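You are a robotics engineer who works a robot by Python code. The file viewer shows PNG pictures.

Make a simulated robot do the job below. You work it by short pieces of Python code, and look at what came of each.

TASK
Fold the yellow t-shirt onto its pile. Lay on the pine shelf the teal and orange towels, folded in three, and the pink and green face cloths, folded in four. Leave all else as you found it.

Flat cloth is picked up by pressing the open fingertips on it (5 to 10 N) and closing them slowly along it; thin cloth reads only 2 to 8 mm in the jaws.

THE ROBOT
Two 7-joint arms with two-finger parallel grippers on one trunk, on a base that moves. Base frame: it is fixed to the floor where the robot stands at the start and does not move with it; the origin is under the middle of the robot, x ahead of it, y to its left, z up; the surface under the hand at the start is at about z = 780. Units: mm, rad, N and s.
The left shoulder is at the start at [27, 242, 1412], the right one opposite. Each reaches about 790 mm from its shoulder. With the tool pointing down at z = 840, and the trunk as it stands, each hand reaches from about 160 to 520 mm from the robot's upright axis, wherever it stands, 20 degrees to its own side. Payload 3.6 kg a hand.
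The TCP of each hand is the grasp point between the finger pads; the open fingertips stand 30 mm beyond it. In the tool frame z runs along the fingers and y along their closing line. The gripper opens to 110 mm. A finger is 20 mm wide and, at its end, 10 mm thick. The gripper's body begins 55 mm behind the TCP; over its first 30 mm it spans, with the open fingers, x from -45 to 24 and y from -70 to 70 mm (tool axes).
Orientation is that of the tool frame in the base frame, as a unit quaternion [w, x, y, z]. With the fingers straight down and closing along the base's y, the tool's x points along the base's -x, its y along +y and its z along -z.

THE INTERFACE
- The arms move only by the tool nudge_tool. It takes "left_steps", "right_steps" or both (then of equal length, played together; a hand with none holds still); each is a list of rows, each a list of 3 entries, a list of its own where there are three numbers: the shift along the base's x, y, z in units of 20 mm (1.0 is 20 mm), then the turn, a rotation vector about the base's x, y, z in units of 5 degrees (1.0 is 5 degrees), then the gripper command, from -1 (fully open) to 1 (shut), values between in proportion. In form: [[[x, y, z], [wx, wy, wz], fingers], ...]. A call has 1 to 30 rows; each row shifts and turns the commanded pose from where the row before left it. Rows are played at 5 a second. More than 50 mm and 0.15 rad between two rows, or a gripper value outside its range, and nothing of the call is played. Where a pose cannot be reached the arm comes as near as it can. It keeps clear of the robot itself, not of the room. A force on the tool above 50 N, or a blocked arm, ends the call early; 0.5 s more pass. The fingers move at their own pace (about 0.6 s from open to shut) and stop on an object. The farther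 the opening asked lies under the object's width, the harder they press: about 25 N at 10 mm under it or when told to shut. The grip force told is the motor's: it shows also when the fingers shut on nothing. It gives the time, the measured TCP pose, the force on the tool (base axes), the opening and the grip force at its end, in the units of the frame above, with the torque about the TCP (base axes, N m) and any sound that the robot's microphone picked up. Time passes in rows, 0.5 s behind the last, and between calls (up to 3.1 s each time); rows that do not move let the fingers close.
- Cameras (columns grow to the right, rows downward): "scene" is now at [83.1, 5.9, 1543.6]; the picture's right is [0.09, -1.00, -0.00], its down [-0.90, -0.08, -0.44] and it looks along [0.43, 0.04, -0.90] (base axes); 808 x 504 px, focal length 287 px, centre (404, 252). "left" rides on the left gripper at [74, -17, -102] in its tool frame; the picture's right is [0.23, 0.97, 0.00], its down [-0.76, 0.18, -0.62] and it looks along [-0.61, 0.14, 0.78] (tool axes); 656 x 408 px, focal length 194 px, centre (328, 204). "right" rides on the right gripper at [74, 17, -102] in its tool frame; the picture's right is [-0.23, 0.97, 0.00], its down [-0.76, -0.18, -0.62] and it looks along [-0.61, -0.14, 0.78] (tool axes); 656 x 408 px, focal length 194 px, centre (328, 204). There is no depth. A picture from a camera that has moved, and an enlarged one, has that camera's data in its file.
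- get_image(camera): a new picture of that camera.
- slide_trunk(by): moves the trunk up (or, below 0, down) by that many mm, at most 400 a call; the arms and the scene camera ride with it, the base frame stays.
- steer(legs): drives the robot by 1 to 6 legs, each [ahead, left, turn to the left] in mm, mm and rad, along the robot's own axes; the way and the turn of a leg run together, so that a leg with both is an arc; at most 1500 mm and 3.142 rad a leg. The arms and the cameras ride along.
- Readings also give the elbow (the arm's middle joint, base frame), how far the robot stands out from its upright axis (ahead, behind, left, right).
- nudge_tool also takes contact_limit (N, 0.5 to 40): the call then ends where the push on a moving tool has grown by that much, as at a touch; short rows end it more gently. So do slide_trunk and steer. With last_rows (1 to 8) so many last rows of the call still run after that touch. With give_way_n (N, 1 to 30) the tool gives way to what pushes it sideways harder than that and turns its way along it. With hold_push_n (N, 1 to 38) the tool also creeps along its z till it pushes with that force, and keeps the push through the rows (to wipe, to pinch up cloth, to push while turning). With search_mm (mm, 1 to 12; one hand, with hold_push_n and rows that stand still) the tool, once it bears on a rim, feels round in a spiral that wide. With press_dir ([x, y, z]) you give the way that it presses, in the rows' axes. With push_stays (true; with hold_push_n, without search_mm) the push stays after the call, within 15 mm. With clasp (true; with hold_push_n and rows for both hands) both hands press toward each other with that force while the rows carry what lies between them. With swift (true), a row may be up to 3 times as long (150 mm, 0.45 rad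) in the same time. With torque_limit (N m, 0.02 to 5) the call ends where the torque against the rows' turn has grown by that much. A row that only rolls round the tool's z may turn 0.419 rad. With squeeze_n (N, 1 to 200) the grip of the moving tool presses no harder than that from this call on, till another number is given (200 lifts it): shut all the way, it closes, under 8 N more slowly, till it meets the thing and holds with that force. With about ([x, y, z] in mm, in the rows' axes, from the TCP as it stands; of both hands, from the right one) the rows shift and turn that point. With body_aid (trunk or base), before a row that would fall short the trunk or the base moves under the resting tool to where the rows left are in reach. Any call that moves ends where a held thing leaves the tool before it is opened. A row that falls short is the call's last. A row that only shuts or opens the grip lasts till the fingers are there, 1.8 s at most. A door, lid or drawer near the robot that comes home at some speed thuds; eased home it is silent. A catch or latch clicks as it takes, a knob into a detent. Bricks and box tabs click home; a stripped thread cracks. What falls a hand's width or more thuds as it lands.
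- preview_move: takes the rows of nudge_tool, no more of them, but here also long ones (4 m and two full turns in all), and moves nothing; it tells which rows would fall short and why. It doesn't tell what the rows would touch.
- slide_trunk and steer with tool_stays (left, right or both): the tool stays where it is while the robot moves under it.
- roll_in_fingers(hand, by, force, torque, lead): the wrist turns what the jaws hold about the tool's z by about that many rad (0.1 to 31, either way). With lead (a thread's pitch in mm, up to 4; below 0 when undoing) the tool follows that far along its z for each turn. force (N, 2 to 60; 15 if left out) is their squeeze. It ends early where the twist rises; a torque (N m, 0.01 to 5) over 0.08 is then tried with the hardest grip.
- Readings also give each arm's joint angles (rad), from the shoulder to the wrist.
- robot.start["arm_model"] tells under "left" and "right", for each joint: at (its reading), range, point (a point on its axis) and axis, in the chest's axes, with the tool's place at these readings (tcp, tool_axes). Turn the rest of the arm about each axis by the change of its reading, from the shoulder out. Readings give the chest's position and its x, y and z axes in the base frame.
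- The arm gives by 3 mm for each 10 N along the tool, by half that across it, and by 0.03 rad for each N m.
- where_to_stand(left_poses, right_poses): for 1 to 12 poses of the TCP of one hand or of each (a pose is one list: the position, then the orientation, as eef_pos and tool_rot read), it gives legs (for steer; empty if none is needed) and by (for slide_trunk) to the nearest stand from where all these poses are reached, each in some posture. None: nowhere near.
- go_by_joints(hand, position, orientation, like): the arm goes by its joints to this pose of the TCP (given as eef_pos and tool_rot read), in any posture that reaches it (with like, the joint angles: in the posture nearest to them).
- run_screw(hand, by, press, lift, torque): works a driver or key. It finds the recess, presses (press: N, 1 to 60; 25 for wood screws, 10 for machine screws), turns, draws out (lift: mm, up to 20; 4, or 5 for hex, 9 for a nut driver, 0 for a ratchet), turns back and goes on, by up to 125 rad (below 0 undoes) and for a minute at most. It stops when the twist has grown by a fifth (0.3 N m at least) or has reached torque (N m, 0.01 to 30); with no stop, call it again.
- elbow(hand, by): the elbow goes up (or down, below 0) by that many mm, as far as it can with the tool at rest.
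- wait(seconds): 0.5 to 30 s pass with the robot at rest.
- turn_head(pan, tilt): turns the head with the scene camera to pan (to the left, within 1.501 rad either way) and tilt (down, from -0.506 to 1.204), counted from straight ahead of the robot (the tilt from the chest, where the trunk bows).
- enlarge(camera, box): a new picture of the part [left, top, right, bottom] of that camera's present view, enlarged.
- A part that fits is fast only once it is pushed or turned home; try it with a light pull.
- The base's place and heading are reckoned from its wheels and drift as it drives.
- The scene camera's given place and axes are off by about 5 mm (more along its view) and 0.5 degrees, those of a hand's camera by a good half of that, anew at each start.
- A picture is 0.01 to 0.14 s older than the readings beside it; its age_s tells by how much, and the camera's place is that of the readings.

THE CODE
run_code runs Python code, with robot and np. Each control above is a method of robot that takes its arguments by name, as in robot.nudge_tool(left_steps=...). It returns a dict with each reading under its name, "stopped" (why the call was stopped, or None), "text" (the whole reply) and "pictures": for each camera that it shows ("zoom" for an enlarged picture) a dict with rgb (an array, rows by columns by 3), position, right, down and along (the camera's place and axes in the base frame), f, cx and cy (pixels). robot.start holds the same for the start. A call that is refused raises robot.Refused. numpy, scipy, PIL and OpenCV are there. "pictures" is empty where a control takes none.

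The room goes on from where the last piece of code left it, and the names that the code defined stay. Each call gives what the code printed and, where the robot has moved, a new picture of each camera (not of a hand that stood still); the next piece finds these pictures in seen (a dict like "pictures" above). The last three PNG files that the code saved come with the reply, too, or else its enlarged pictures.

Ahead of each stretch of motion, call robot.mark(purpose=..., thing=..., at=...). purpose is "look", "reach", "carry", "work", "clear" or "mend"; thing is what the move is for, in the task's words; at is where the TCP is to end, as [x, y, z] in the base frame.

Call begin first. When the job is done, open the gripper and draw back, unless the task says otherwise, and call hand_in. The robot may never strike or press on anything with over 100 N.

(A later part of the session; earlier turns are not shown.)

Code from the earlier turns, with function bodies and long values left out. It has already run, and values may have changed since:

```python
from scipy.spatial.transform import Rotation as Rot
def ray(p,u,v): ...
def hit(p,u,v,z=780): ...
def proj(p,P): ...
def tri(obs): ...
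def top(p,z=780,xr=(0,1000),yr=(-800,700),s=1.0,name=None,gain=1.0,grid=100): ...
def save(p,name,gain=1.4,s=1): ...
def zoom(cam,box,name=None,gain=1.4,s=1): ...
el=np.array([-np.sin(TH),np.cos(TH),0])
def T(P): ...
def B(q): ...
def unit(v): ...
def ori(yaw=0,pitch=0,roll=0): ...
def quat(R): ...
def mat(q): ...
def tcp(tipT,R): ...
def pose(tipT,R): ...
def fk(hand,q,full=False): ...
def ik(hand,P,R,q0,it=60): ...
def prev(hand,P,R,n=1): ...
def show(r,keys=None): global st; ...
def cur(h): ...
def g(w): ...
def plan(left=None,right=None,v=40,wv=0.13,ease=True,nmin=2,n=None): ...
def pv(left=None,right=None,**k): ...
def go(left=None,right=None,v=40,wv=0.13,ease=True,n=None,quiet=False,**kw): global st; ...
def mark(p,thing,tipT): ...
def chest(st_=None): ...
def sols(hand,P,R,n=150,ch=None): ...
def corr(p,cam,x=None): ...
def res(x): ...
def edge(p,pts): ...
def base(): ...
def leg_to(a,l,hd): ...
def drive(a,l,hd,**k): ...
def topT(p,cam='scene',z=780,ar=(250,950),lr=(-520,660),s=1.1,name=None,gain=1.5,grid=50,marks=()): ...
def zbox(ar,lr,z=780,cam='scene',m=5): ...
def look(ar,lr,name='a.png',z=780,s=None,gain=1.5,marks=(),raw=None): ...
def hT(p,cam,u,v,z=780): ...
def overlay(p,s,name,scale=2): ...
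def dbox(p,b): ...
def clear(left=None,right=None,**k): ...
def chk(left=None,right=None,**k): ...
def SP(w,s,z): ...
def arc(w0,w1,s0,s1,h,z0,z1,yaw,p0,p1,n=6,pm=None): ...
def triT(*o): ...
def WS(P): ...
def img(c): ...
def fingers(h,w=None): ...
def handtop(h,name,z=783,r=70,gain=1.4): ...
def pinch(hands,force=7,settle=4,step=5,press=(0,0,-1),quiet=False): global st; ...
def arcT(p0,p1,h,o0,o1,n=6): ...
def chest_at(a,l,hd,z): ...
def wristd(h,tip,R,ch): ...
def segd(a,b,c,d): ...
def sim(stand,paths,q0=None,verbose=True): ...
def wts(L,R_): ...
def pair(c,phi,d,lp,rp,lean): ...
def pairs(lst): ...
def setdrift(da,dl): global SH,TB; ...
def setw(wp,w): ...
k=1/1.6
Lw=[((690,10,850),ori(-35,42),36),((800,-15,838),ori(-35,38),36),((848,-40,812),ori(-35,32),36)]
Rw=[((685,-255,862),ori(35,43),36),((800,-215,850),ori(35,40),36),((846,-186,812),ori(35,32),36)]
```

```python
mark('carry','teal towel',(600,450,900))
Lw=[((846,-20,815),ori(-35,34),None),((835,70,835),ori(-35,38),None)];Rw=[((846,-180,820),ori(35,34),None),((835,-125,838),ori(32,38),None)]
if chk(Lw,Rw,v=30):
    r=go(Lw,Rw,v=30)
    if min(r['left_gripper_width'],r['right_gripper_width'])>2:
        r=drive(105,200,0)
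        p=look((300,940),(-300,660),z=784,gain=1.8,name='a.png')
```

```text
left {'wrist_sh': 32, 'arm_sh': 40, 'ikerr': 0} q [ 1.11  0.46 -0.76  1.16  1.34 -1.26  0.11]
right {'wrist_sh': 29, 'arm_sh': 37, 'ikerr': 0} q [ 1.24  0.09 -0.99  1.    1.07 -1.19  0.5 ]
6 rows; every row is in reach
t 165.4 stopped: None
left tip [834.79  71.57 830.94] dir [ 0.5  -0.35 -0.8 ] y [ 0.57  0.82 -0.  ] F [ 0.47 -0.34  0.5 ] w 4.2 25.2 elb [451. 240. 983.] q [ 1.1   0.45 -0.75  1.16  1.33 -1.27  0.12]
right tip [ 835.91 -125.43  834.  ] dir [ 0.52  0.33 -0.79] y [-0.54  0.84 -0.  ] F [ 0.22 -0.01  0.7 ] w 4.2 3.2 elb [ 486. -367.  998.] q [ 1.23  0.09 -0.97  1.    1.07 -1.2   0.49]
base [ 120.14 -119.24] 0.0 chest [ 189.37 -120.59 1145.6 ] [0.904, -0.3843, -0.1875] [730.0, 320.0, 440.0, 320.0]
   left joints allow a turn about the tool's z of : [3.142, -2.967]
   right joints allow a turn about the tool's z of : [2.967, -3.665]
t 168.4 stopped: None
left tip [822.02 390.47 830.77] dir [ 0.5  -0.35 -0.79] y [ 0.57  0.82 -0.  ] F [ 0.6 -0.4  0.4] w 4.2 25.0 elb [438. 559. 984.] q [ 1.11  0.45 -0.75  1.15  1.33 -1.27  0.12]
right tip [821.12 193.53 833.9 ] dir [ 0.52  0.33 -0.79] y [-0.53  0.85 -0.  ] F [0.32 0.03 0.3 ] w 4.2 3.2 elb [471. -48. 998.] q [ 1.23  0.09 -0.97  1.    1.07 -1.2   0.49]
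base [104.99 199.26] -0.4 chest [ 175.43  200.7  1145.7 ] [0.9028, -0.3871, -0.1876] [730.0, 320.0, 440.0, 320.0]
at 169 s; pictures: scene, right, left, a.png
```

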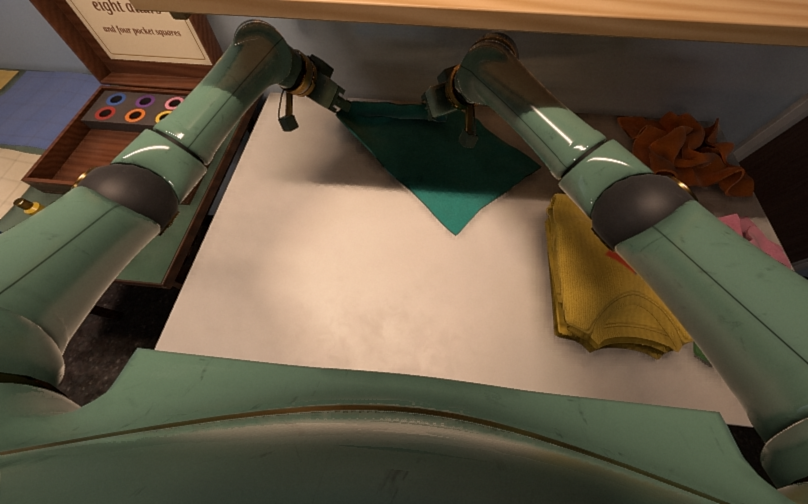

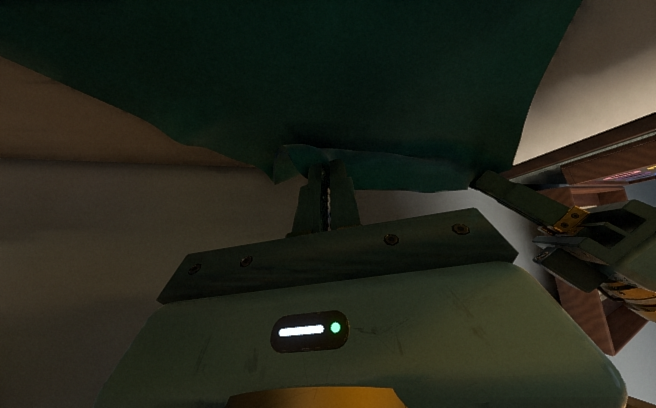

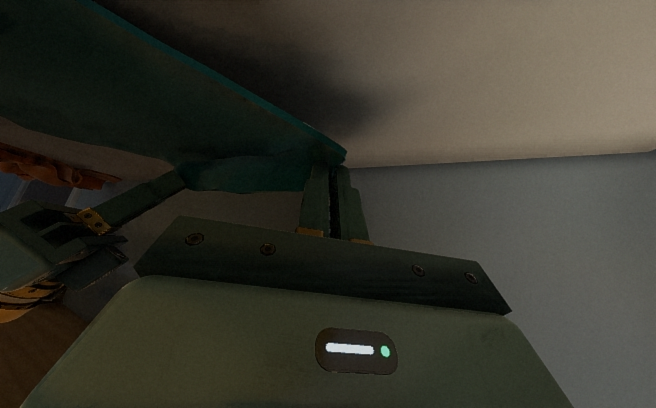

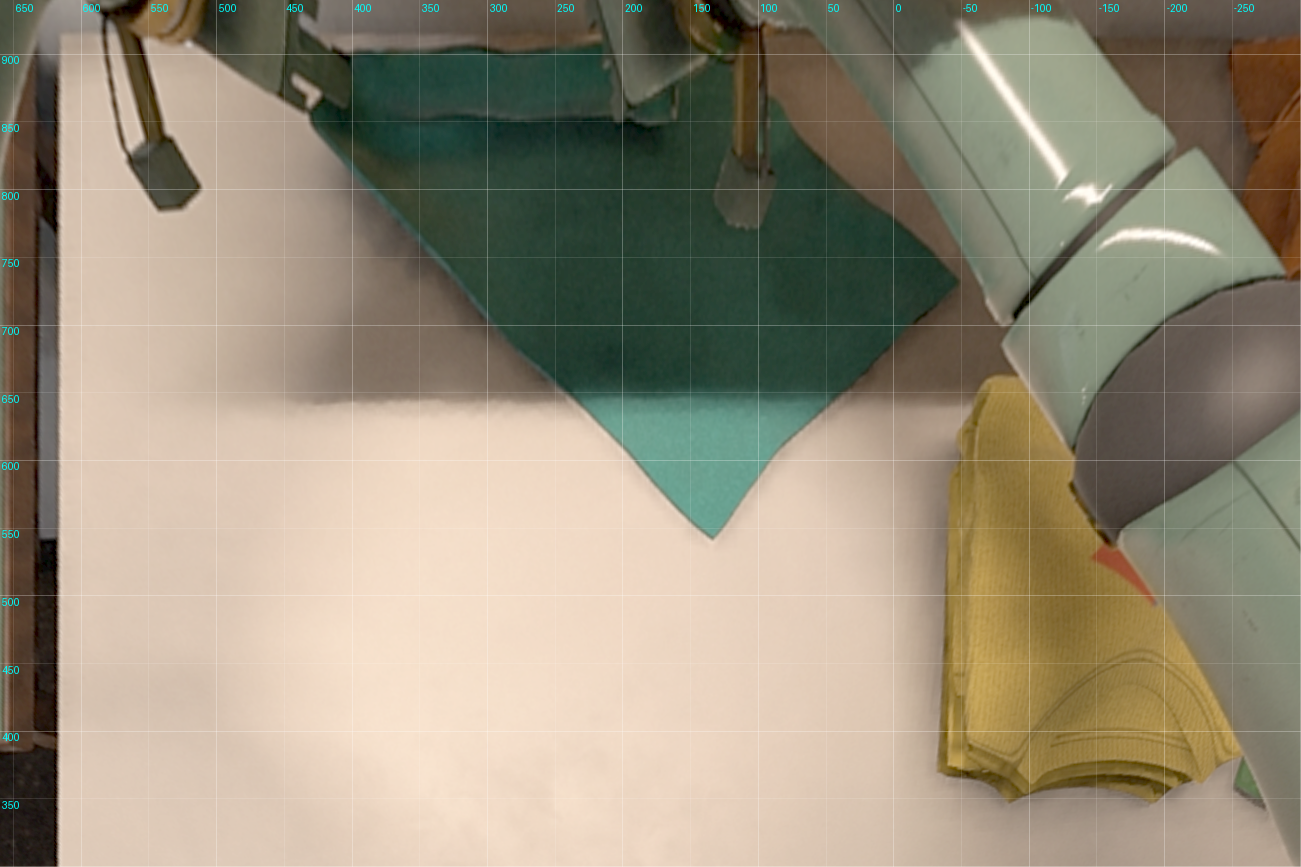

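```python
def hang(h,inw,lean,phi=0):
    R=ori(-90 if h=='left' else 90,inw)
    return Rot.from_euler('z',phi,degrees=True).as_matrix()@Rot.from_rotvec(-el*np.radians(lean)).as_matrix()@R
def edge(lst):
    L=[];R_=[]
    for x in lst:
        c,d,inw,lean=x[:4];phi=x[4] if len(x)>4 else 0
        u=np.array([-np.sin(np.radians(phi)),np.cos(np.radians(phi)),0]);c=np.array(c,float)
        L.append((c+u*d/2,hang('left',inw,lean,phi),None));R_.append((c-u*d/2,hang('right',inw,lean,phi),None))
    return L,R_
print(T(hang('left',35,30)[:,2]),T(hang('right',35,30)[:,2]))
Lw,Rw=edge([((640,300,858),212,30,38),((545,290,900),216,32,36),((520,280,960),216,32,40)])
Lw=[((760,403,842),ori(-50,36,12),None)]+Lw;Rw=[((760,196,844),ori(48,36,-12),None)]+Rw
if chk(Lw,Rw,v=35):
    r=go(Lw,Rw,v=35,squeeze_n=25)
```

```text
[ 0.41 -0.57 -0.71] [ 0.41  0.57 -0.71]
left {'wrist_sh': 25, 'arm_sh': 33, 'ikerr': -40} q [ 0.61  1.44 -0.57  2.51  1.28 -0.93 -0.3 ]
right {'wrist_sh': 24, 'arm_sh': 32, 'ikerr': -15} q [ 1.18  0.68 -1.19  2.51  1.12 -1.66  0.39]
16 rows; left hand would fall short: row 15, 16 (row 15: joint 4 at its end (1 is at the shoulder); short by 27.0 mm and 0.035 rad; the last pose is in reach with the trunk moved by 50.0 mm; with body_aid the robot looks for a place from which the rows are in reach)
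right hand would fall short: row 15, 16 (row 15: joint 4 at its end (1 is at the shoulder); short by 7.0 mm and 0.0 rad; the last pose is in reach with the trunk moved by 50.0 mm; with body_aid the robot looks for a place from which the rows are in reach)
at 169 s; pictures: scene
```

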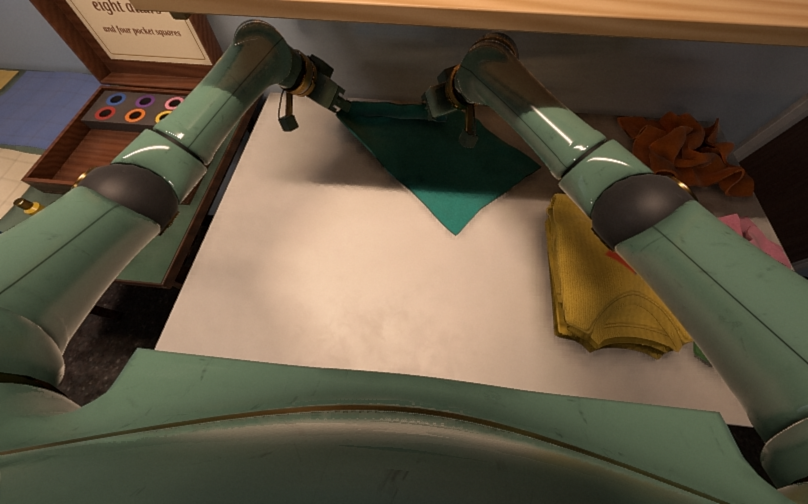

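```python
Lw,Rw=edge([((640,295,858),212,30,38),((550,270,885),216,32,36)])
Lw=[((760,400,842),ori(-50,36,12),None)]+Lw;Rw=[((760,194,844),ori(48,36,-12),None)]+Rw
if chk(Lw,Rw,v=35):
    r=go(Lw,Rw,v=35,squeeze_n=25)
    if min(r['left_gripper_width'],r['right_gripper_width'])>2 and not r['stopped']:
        r=robot.slide_trunk(by=370);show(r)
```

```text
left {'wrist_sh': 25, 'arm_sh': 33, 'ikerr': 0} q [ 0.58  1.2  -0.71  2.4   1.19 -0.98 -0.41]
right {'wrist_sh': 23, 'arm_sh': 31, 'ikerr': 0} q [ 1.03  0.75 -1.23  2.36  0.95 -1.35  0.14]
14 rows; every row is in reach
t 171.9 stopped: None
left tip [550.05 377.16 885.66] dir [ 0.5  -0.53 -0.68] y [0.81 0.   0.59] F [ 0.64 -2.01  1.1 ] w 4.0 25.5 elb [ 267.  726. 1032.] q [ 0.59  1.21 -0.72  2.4   1.19 -0.97 -0.4 ]
right tip [549.89 161.99 885.7 ] dir [ 0.5   0.53 -0.69] y [-0.81 -0.   -0.59] F [-0.01  2.06  0.4 ] w 4.0 2.5 elb [ 383. -233.  982.] q [ 1.02  0.74 -1.21  2.37  0.96 -1.37  0.13]
base [104.99 199.26] -0.4 chest [ 175.14  200.36 1145.7 ] [0.9027, -0.3872, -0.1873] [460.0, 320.0, 600.0, 500.0]
   left joints allow a turn about the tool's z of : [2.618, -3.491]
   right joints allow a turn about the tool's z of : [3.491, -4.363]
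t 177.1 stopped: None
left tip [ 550.25  377.19 1255.31] dir [ 0.5  -0.53 -0.69] y [0.81 0.   0.59] F [ 0.53 -2.27  0.5 ] w 4.0 25.1 elb [ 247.  709. 1400.] q [ 0.69  1.1  -0.92  2.17  1.32 -0.96 -0.53]
right tip [ 549.93  162.28 1254.71] dir [ 0.5   0.53 -0.69] y [-0.81 -0.   -0.59] F [0.1  2.32 0.3 ] w 4.2 2.7 elb [ 340. -224. 1374.] q [ 0.95  0.71 -1.24  2.13  1.04 -1.19 -0.04]
base [104.99 199.26] -0.4 chest [ 109.6   200.68 1514.8 ] [0.919, -0.3942, -0.0049] [460.0, 320.0, 580.0, 490.0]
at 178 s; pictures: scene, right, left
```

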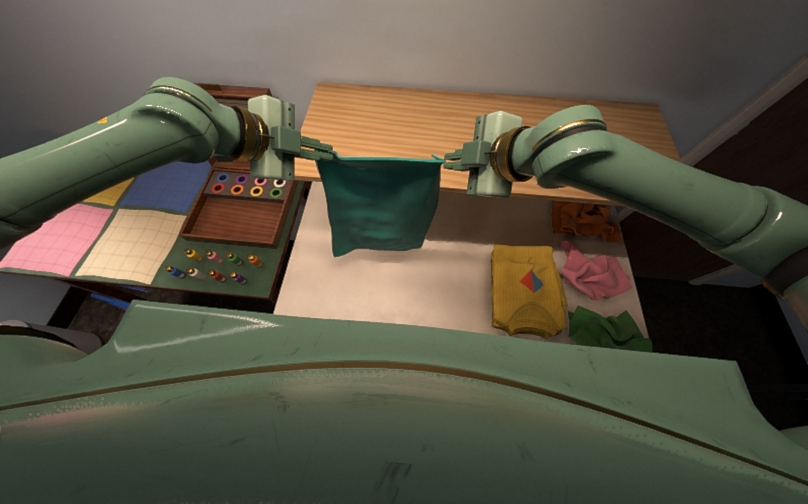

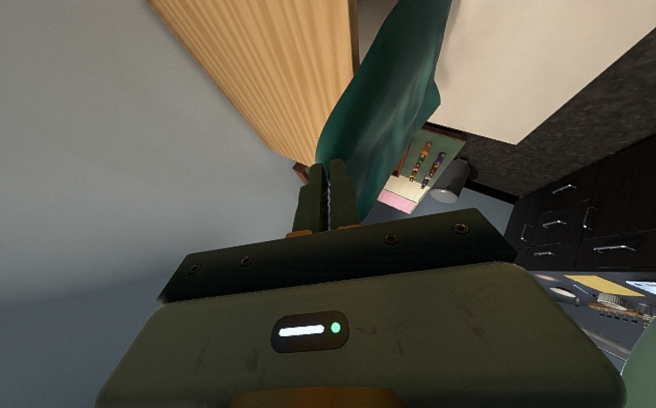

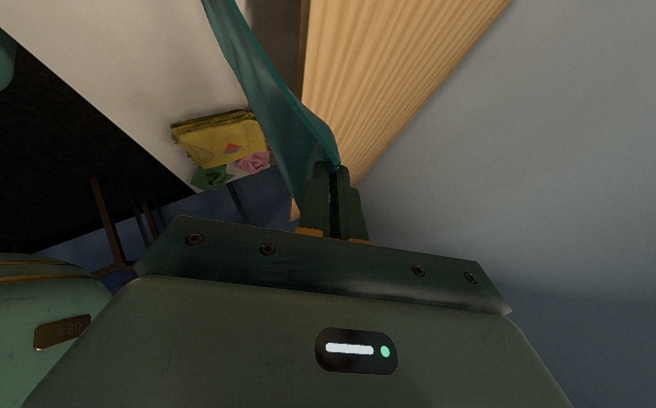

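```python
za_=zoom('scene',[290,125,480,275],'a.png',1.8,1.6)
zl=zoom('left',[150,0,400,200],'b.png',1.6,1.6)
zr=zoom('right',[280,0,500,200],'c.png',1.8,1.6)
S=seen
for z in(1110,1118,1126):print(z,hT(S['scene'],'scene',318,83,z),hT(S['scene'],'scene',660,103,z))
print(hT(S['left'],'left',291,219,1110))
```

```text
1110 [ 944.1   529.12 1110.  ] [ 949.26 -420.4  1110.  ]
1118 [ 932.69  524.3  1118.  ] [ 937.78 -411.   1118.  ]
1126 [ 921.29  519.48 1126.  ] [ 926.3 -401.6 1126. ]
[ 607.82 -402.05 1110.  ]
at 179 s; pictures: a.png, b.png, c.png
```

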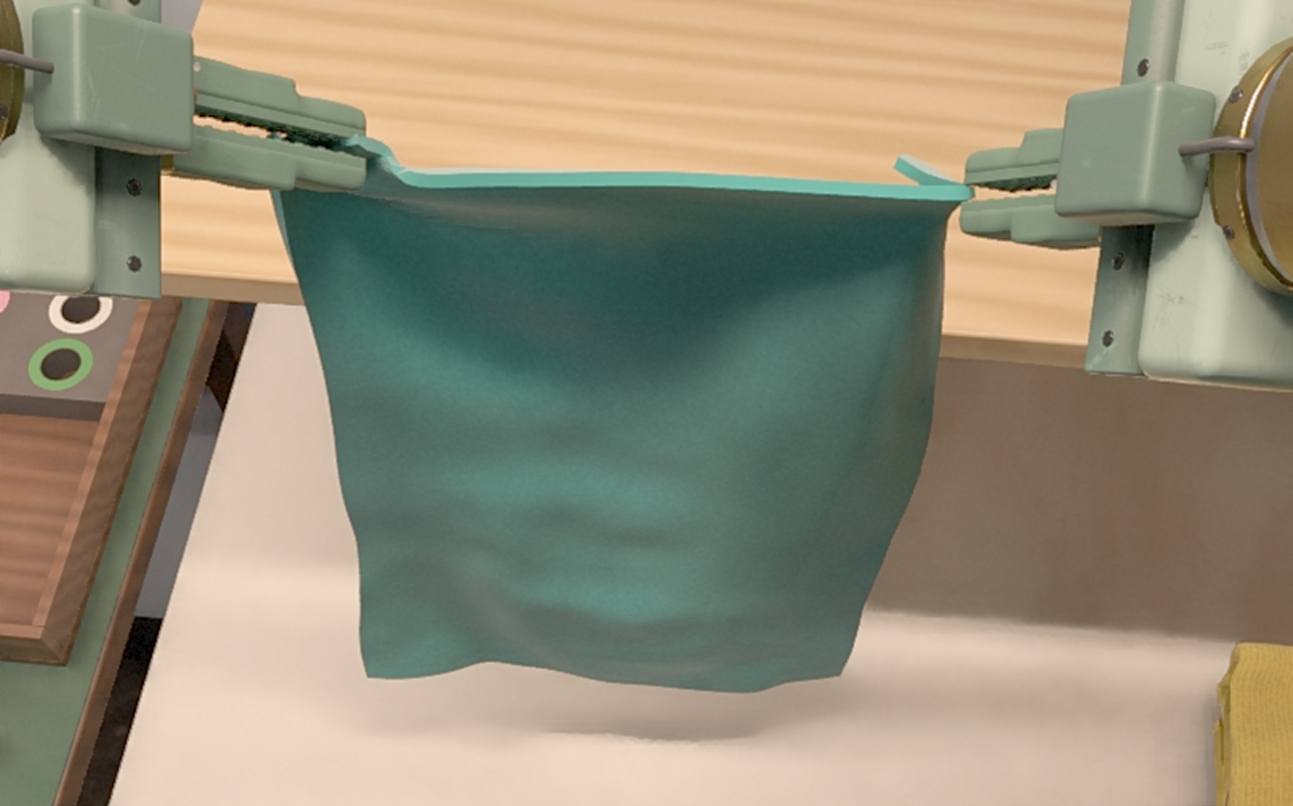

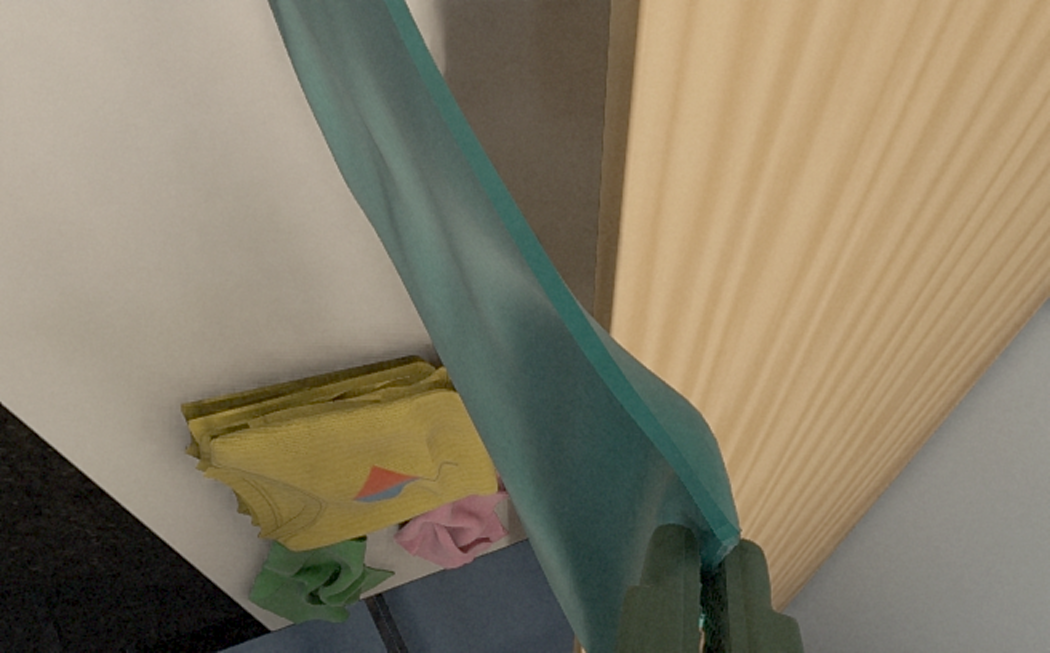

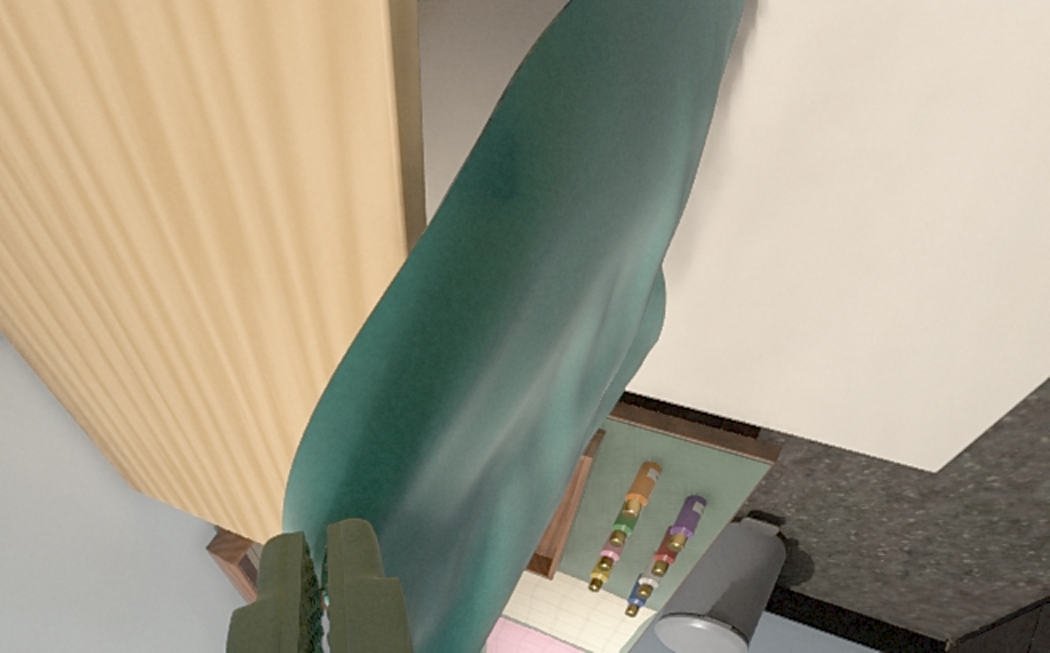

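```python
def hA(p,cam,u,v,a):
    o,d=ray(corr(p,cam),u,v);o=T(o);d=T(d);return o+d*(a-o[0])/d[0]
for a in(540,555,570):print(a,hA(za_,'scene',368*k,677*k,a),hA(za_,'scene',840*k,675*k,a),hA(za_,'scene',650*k,180*k,a))
print(triT(('scene',za_,368*k,677*k),('right',zr,662*k,262*k)),triT(('scene',za_,368*k,677*k),('right',zr,665*k,310*k)))
print(np.linalg.norm(hT(p,'scene',*proj(corr(p,'scene'),B(np.array([542,133,784.])))[0],784)-[732,-48,784]))
```

```text
540 [540.   461.69 849.58] [540.   194.07 905.34] [ 540.    274.63 1261.49]
555 [555.   472.36 816.24] [555.   193.51 874.34] [ 555.    277.45 1245.42]
570 [570.   483.02 782.89] [570.   192.95 843.33] [ 570.    280.27 1229.36]
(array([554.24, 472.24, 790.92]), array([12.8, 12.8])) (array([531.03, 455.86, 851.34]), array([8.5, 8.5]))
262.4028092634347
at 179 s; pictures: none, as the robot has not moved
```

```python
setdrift(-5,-12)
def edge2(lst,dz=0,da=0):
    L,R_=edge(lst);o=np.array([da/2,0,dz/2])
    return [(p+o,R,w) for p,R,w in L],[(p-o,R,w) for p,R,w in R_]
Lw,Rw=edge2([((555,275,1400),211,32,45),((590,280,1565),211,32,58)],dz=-22)
mark('carry','teal towel',(690,360,1135))
if chk(Lw,Rw,v=38):
    r=go(Lw,Rw,v=38)
    r=drive(140,275,0)
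    za_=zoom('scene',[250,0,560,250],'a.png',1.6,1.6)
```

```text
left {'ikerr': 0} q [ 1.29  1.05 -0.71  2.15  1.72 -1.36 -0.43]
right {'ikerr': 0} q [ 1.58  0.58 -1.01  2.07  1.49 -1.56  0.03]
10 rows; every row is in reach
t 181.9 stopped: None
left tip [ 589.97  385.21 1554.28] dir [ 0.72 -0.53 -0.45] y [0.53 0.   0.85] F [ 0.36 -1.37  0.6 ] w 4.0 25.4 elb [ 302.  703. 1489.] q [ 1.3   1.05 -0.72  2.15  1.72 -1.35 -0.43]
right tip [ 589.94  174.74 1576.68] dir [ 0.72  0.53 -0.45] y [-0.53 -0.   -0.85] F [-0.1   1.26  0.1 ] w 4.2 3.0 elb [ 402. -194. 1536.] q [ 1.59  0.58 -1.02  2.07  1.49 -1.55  0.03]
base [104.99 199.26] -0.4 chest [ 109.47  200.73 1514.9 ] [0.919, -0.3942, -0.0048] [500.0, 320.0, 580.0, 460.0]
   left joints allow a turn about the tool's z of : [2.618, -3.316]
   right joints allow a turn about the tool's z of : [2.967, -2.967]
t 184.0 stopped: None
left tip [ 623.06  464.56 1555.08] dir [ 0.73 -0.52 -0.45] y [0.53 0.   0.85] F [ 0.32 -2.04  0.7 ] w 4.0 25.3 elb [ 333.  781. 1489.] q [ 1.3   1.05 -0.72  2.15  1.71 -1.35 -0.43]
right tip [ 624.49  253.17 1576.28] dir [ 0.72  0.53 -0.45] y [-0.53 -0.01 -0.85] F [-0.39  1.68  0.8 ] w 4.2 2.4 elb [ 439. -115. 1535.] q [ 1.59  0.58 -1.02  2.07  1.49 -1.54  0.03]
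base [143.94 277.94] 0.2 chest [ 143.8   275.71 1514.9 ] [0.9219, -0.3874, -0.0043] [490.0, 310.0, 580.0, 470.0]
at 185 s; pictures: scene, right, left, a.png
```

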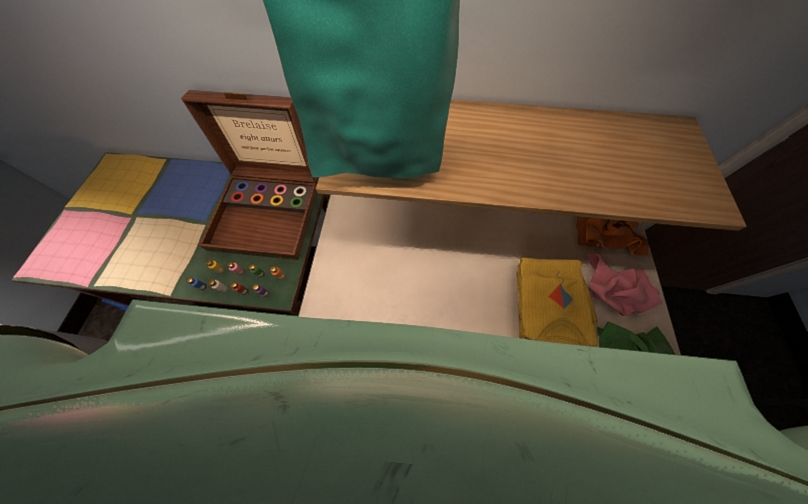

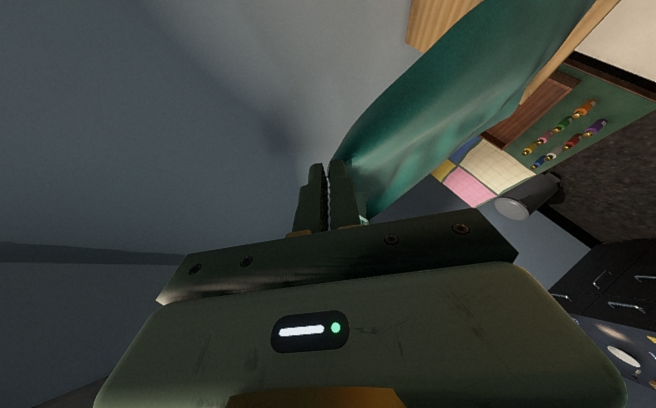

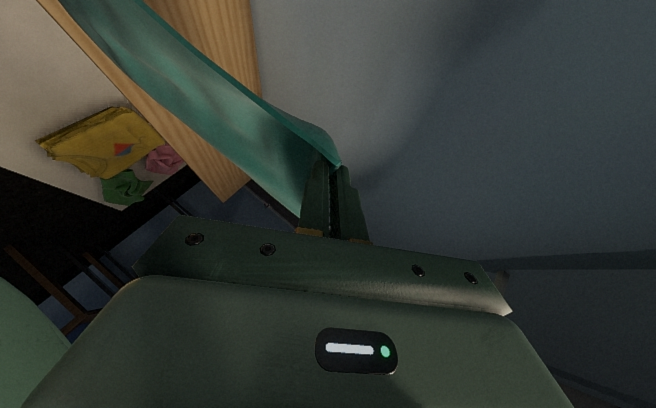

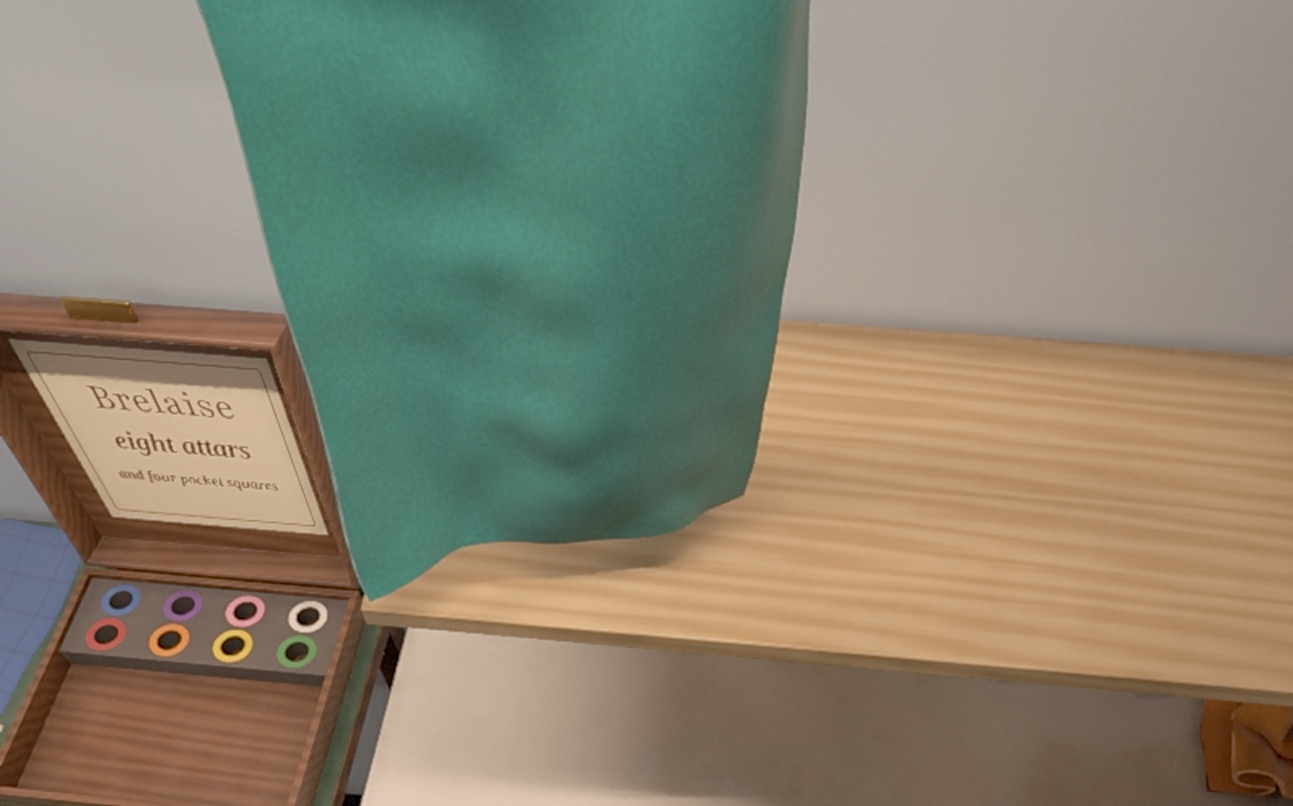

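```python
p1=zoom('scene',[280,90,480,215],'a.png',1.6,1.6)
zl=zoom('left',[0,0,260,160],'b.png',1.8,1.6)
zr=zoom('right',[400,0,656,160],'c.png',1.8,1.6)
S=seen
print(hT(S['scene'],'scene',317,188,1118),hT(S['scene'],'scene',745,225,1118),hT(S['scene'],'scene',697,117,1118))
```

```text
[ 605.24  524.17 1118.  ] [ 602.83 -402.69 1118.  ] [ 931.79 -409.67 1118.  ]
at 190 s; pictures: a.png, b.png, c.png
```

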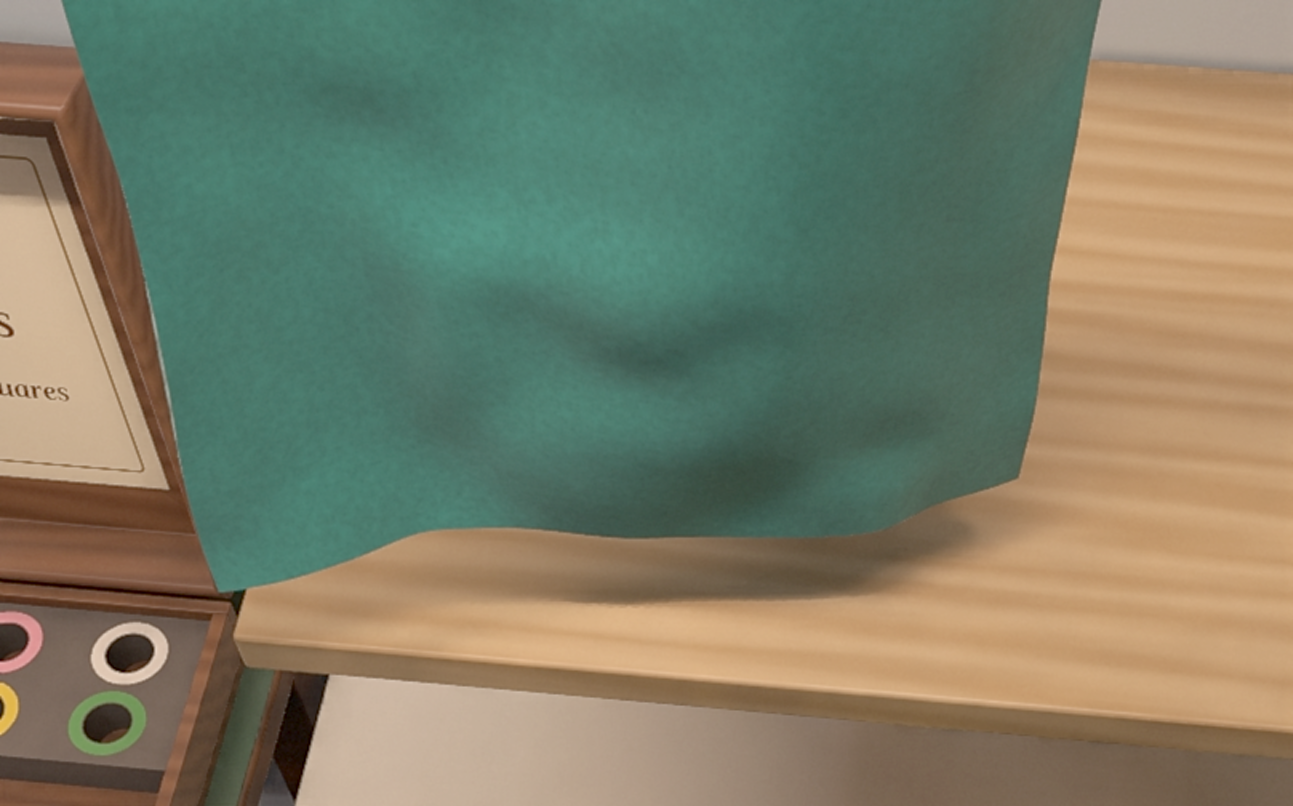

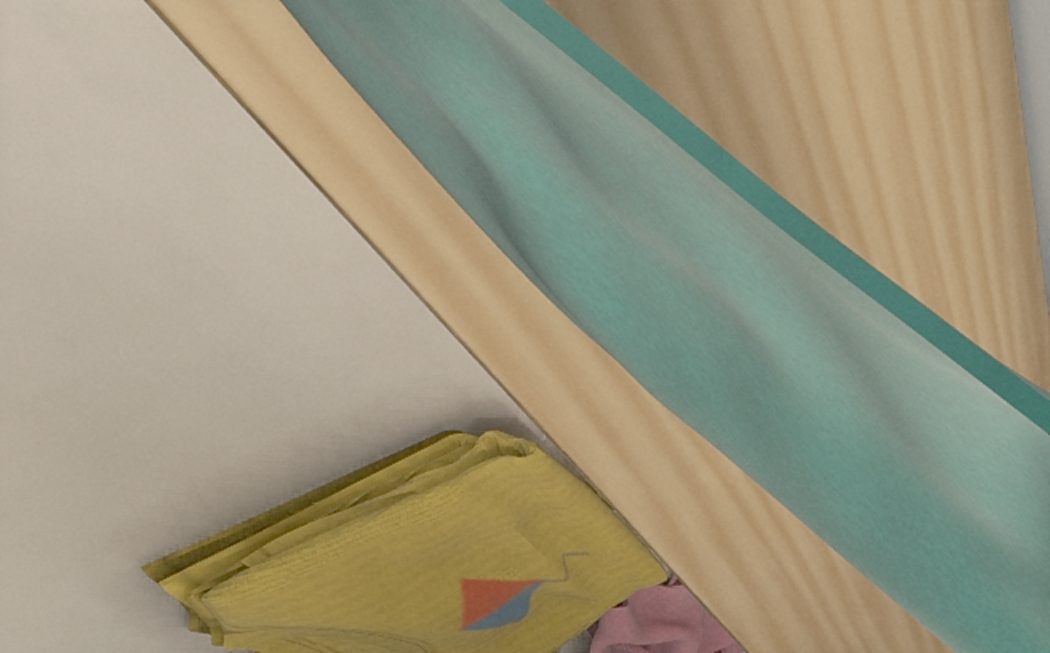

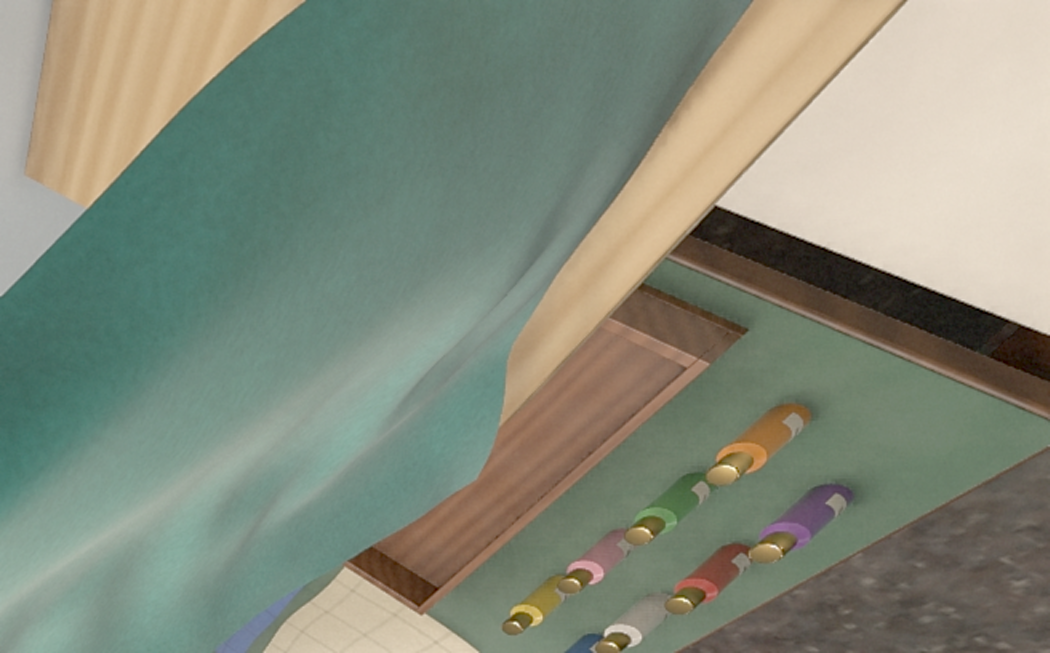

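```python
for uv in((503,420),(480,478),(508,350)):print(triT(('scene',p1,220*k,592*k),('right',zr,uv[0]*k,uv[1]*k)))
for z in(1130,1145,1160):print(z,hT(p1,'scene',220*k,592*k,z),hT(p1,'scene',1019*k,477*k,z),hT(p1,'scene',640*k,537*k,z))
# shelf edge from the hand cameras
def edgeplane(p,cam,pts):
    p=corr(p,cam);o,d1=ray(p,*pts[0]);_,d2=ray(p,*pts[1]);n=T(unit(np.cross(d1,d2)));o=T(o);return n,n@o
e1=edgeplane(p1,'scene',[(237*k,634*k),(1290*k,733*k)]);e2=edgeplane(zl,'left',[(148*k,0),(745*k,650*k)]);e3=edgeplane(zr,'right',[(903*k,0),(505*k,424*k)])
for e in(e2,e3):print(np.linalg.solve([e1[0],e[0],[0,1,0]],[e1[1],e[1],300]))
```

```text
(array([ 594.14,  512.63, 1142.13]), array([11.2, 11.2]))
(array([ 577.4 ,  506.47, 1172.91]), array([2.7, 2.7]))
(array([ 622.48,  525.7 , 1098.15]), array([18.8, 18.8]))
1130 [ 612.75  529.58 1130.  ] [ 693.    255.46 1130.  ] [ 651.84  387.4  1130.  ]
1145 [ 601.23  522.42 1145.  ] [ 679.13  256.3  1145.  ] [ 639.17  384.39 1145.  ]
1160 [ 589.7   515.26 1160.  ] [ 665.26  257.13 1160.  ] [ 626.5   381.38 1160.  ]
[ 596.81  300.   1124.82]
[ 589.28  300.   1135.15]
at 190 s; pictures: none, as the robot has not moved
```

```python
SH=[np.array([598,-405,1100.]),np.array([932,526,1122.])]
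Lw,Rw=edge2([((760,352,1566),211,32,62,-8),((866,352,1552),211,30,66,-12),((848,352,1521),211,30,64,-10),((800,352,1488),211,30,56,-5),((742,352,1450),211,32,46,-1),((692,352,1412),211,32,38,0)],dz=-22)
print(Lw[1][0],Rw[1][0])
if chk(Lw,Rw,v=24):
    r=go(Lw,Rw,v=24)
    p1=zoom('scene',[270,20,530,220],'a.png',1.6,1.6)
```

```text
[ 887.93  455.19 1541.  ] [ 844.07  248.81 1563.  ]
left {'ikerr': 0} q [ 1.14  0.87 -0.87  1.8   1.75 -1.34 -0.61]
right {'ikerr': 0} q [ 1.36  0.54 -1.1   1.76  1.54 -1.37 -0.22]
23 rows; every row is in reach
t 194.7 stopped: None
left tip [ 691.95  458.61 1400.12] dir [ 0.52 -0.53 -0.67] y [0.79 0.   0.62] F [ 0.51 -1.2   0.8 ] w 4.0 24.9 elb [ 367.  745. 1440.] q [ 1.14  0.87 -0.87  1.8   1.75 -1.33 -0.61]
right tip [ 692.9   248.44 1422.96] dir [ 0.52  0.53 -0.67] y [-0.79 -0.   -0.61] F [0.2  1.06 0.2 ] w 2.6 25.4 elb [ 442. -103. 1468.] q [ 1.36  0.54 -1.1   1.76  1.55 -1.37 -0.23]
base [143.89 277.81] 0.2 chest [ 144.69  276.95 1515.1 ] [0.9219, -0.3874, -0.0049] [560.0, 310.0, 540.0, 450.0]
   left joints allow a turn about the tool's z of : [2.443, -3.665]
   right joints allow a turn about the tool's z of : [3.142, -2.793]
at 196 s; pictures: scene, right, left, a.png
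```

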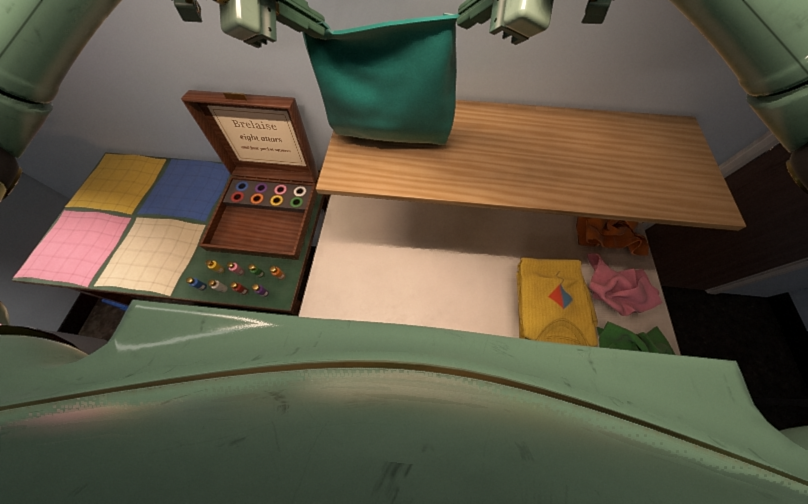

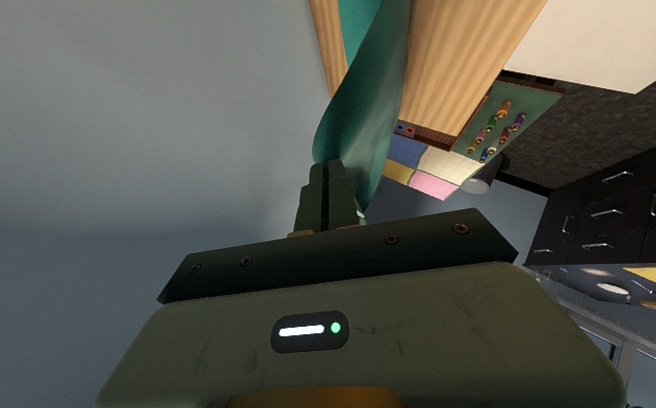

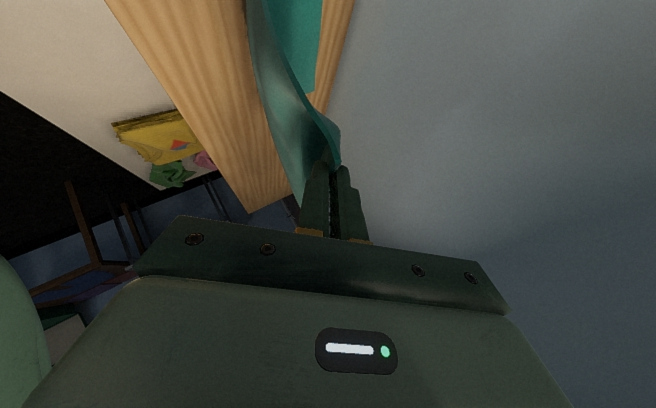

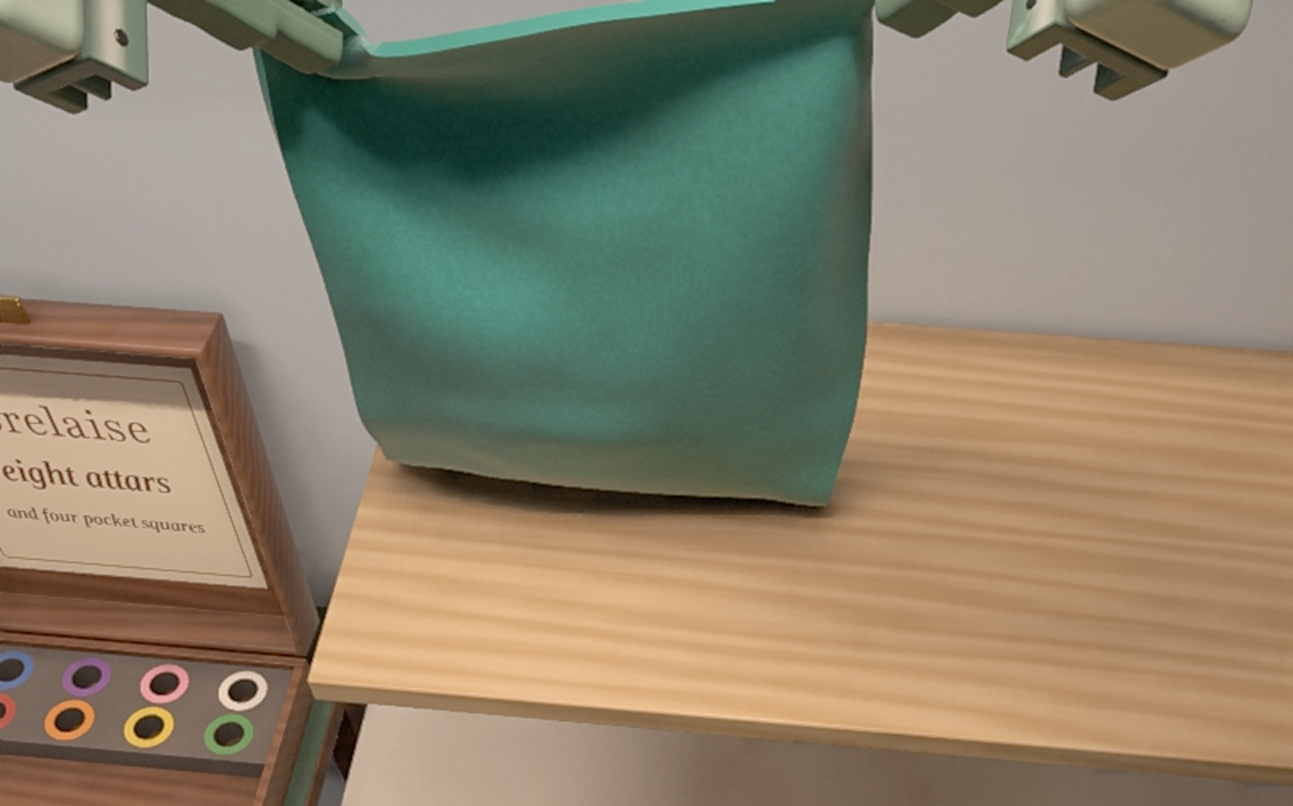

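```python
S=seen;ZS=1124
print('end',hT(S['left'],'left',313,91,ZS),hT(S['left'],'left',322,1,ZS),hT(S['right'],'right',347,68,ZS),hT(S['right'],'right',339,1,ZS))
print('belly',hT(p1,'scene',385*k,460*k,ZS+5),hT(p1,'scene',828*k,507*k,ZS+5),hT(p1,'scene',600*k,488*k,ZS+5))
topT(S['left'],'left',ZS,(580,950),(150,560),2,'a.png',1.4);topT(S['right'],'right',ZS,(580,950),(150,560),2,'b.png',1.4);
```

```text
end [ 870.12  239.49 1124.  ] [ 861.44  405.71 1124.  ] [ 858.39  422.38 1124.  ] [ 860.45  308.43 1124.  ]
belly [ 763.8   512.77 1129.  ] [ 752.71  240.92 1129.  ] [ 754.12  378.64 1129.  ]
at 196 s; pictures: a.png, b.png
```

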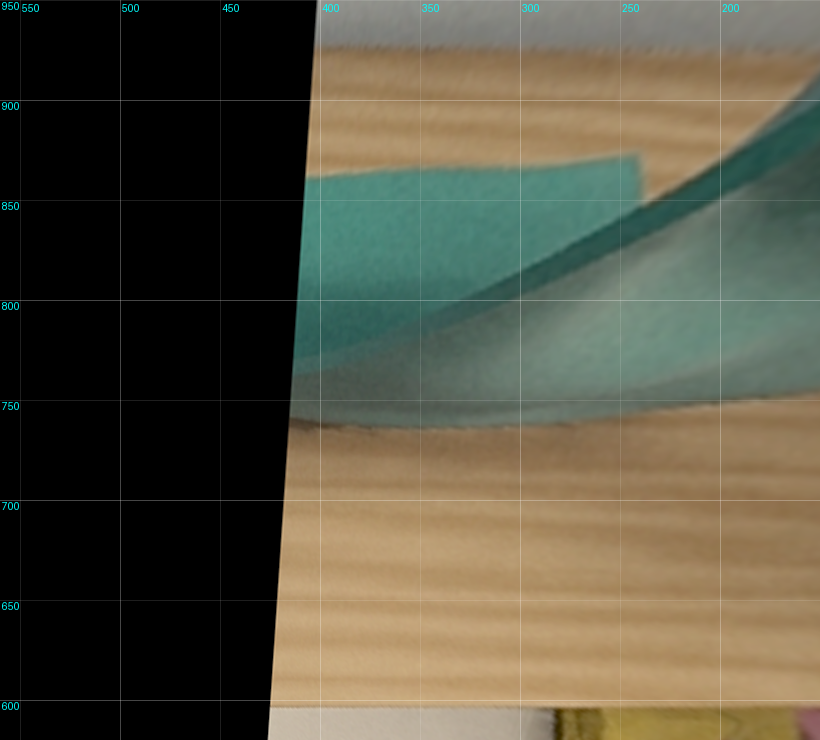

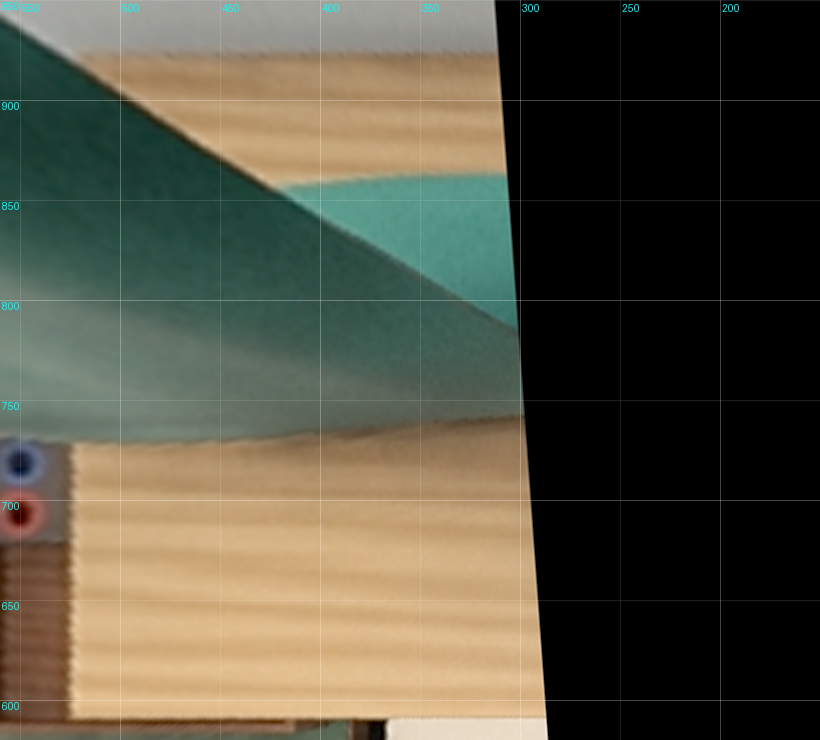

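```python
Lw,Rw=edge2([((698,354,1396),211,32,38,0),((745,356,1358),211,32,40,0),((805,357,1302),211,31,45,0)],dz=-22)
if chk(Lw,Rw,v=22):
    mark('work','teal towel',(838,357,1270));r=go(Lw,Rw,v=22)
    p1=look((590,950),(150,560),z=1128,raw='b.png')
```

```text
left {'ikerr': 0} q [ 1.01  0.59 -0.84  1.26  1.55 -1.02 -1.16]
right {'ikerr': 0} q [ 1.18  0.34 -1.1   1.25  1.28 -0.96 -0.74]
9 rows; every row is in reach
t 199.1 stopped: None
left tip [ 806.15  462.23 1291.72] dir [ 0.6  -0.52 -0.61] y [0.71 0.   0.71] F [ 0.4  -1.46  0.9 ] w 4.0 25.1 elb [ 403.  674. 1387.] q [ 1.01  0.58 -0.84  1.25  1.57 -1.03 -1.17]
right tip [ 805.08  251.41 1312.84] dir [ 0.61  0.51 -0.61] y [-0.7  -0.   -0.71] F [0.04 1.43 0.5 ] w 2.6 25.4 elb [ 449.  -45. 1411.] q [ 1.18  0.35 -1.11  1.25  1.28 -0.96 -0.74]
base [143.89 277.81] 0.2 chest [ 144.5   276.87 1515.1 ] [0.9219, -0.3874, -0.0048] [680.0, 310.0, 470.0, 400.0]
   left joints allow a turn about the tool's z of : [1.745, -4.189]
   right joints allow a turn about the tool's z of : [4.189, -2.269]
at 199 s; pictures: scene, right, left, b.png, a.png
```

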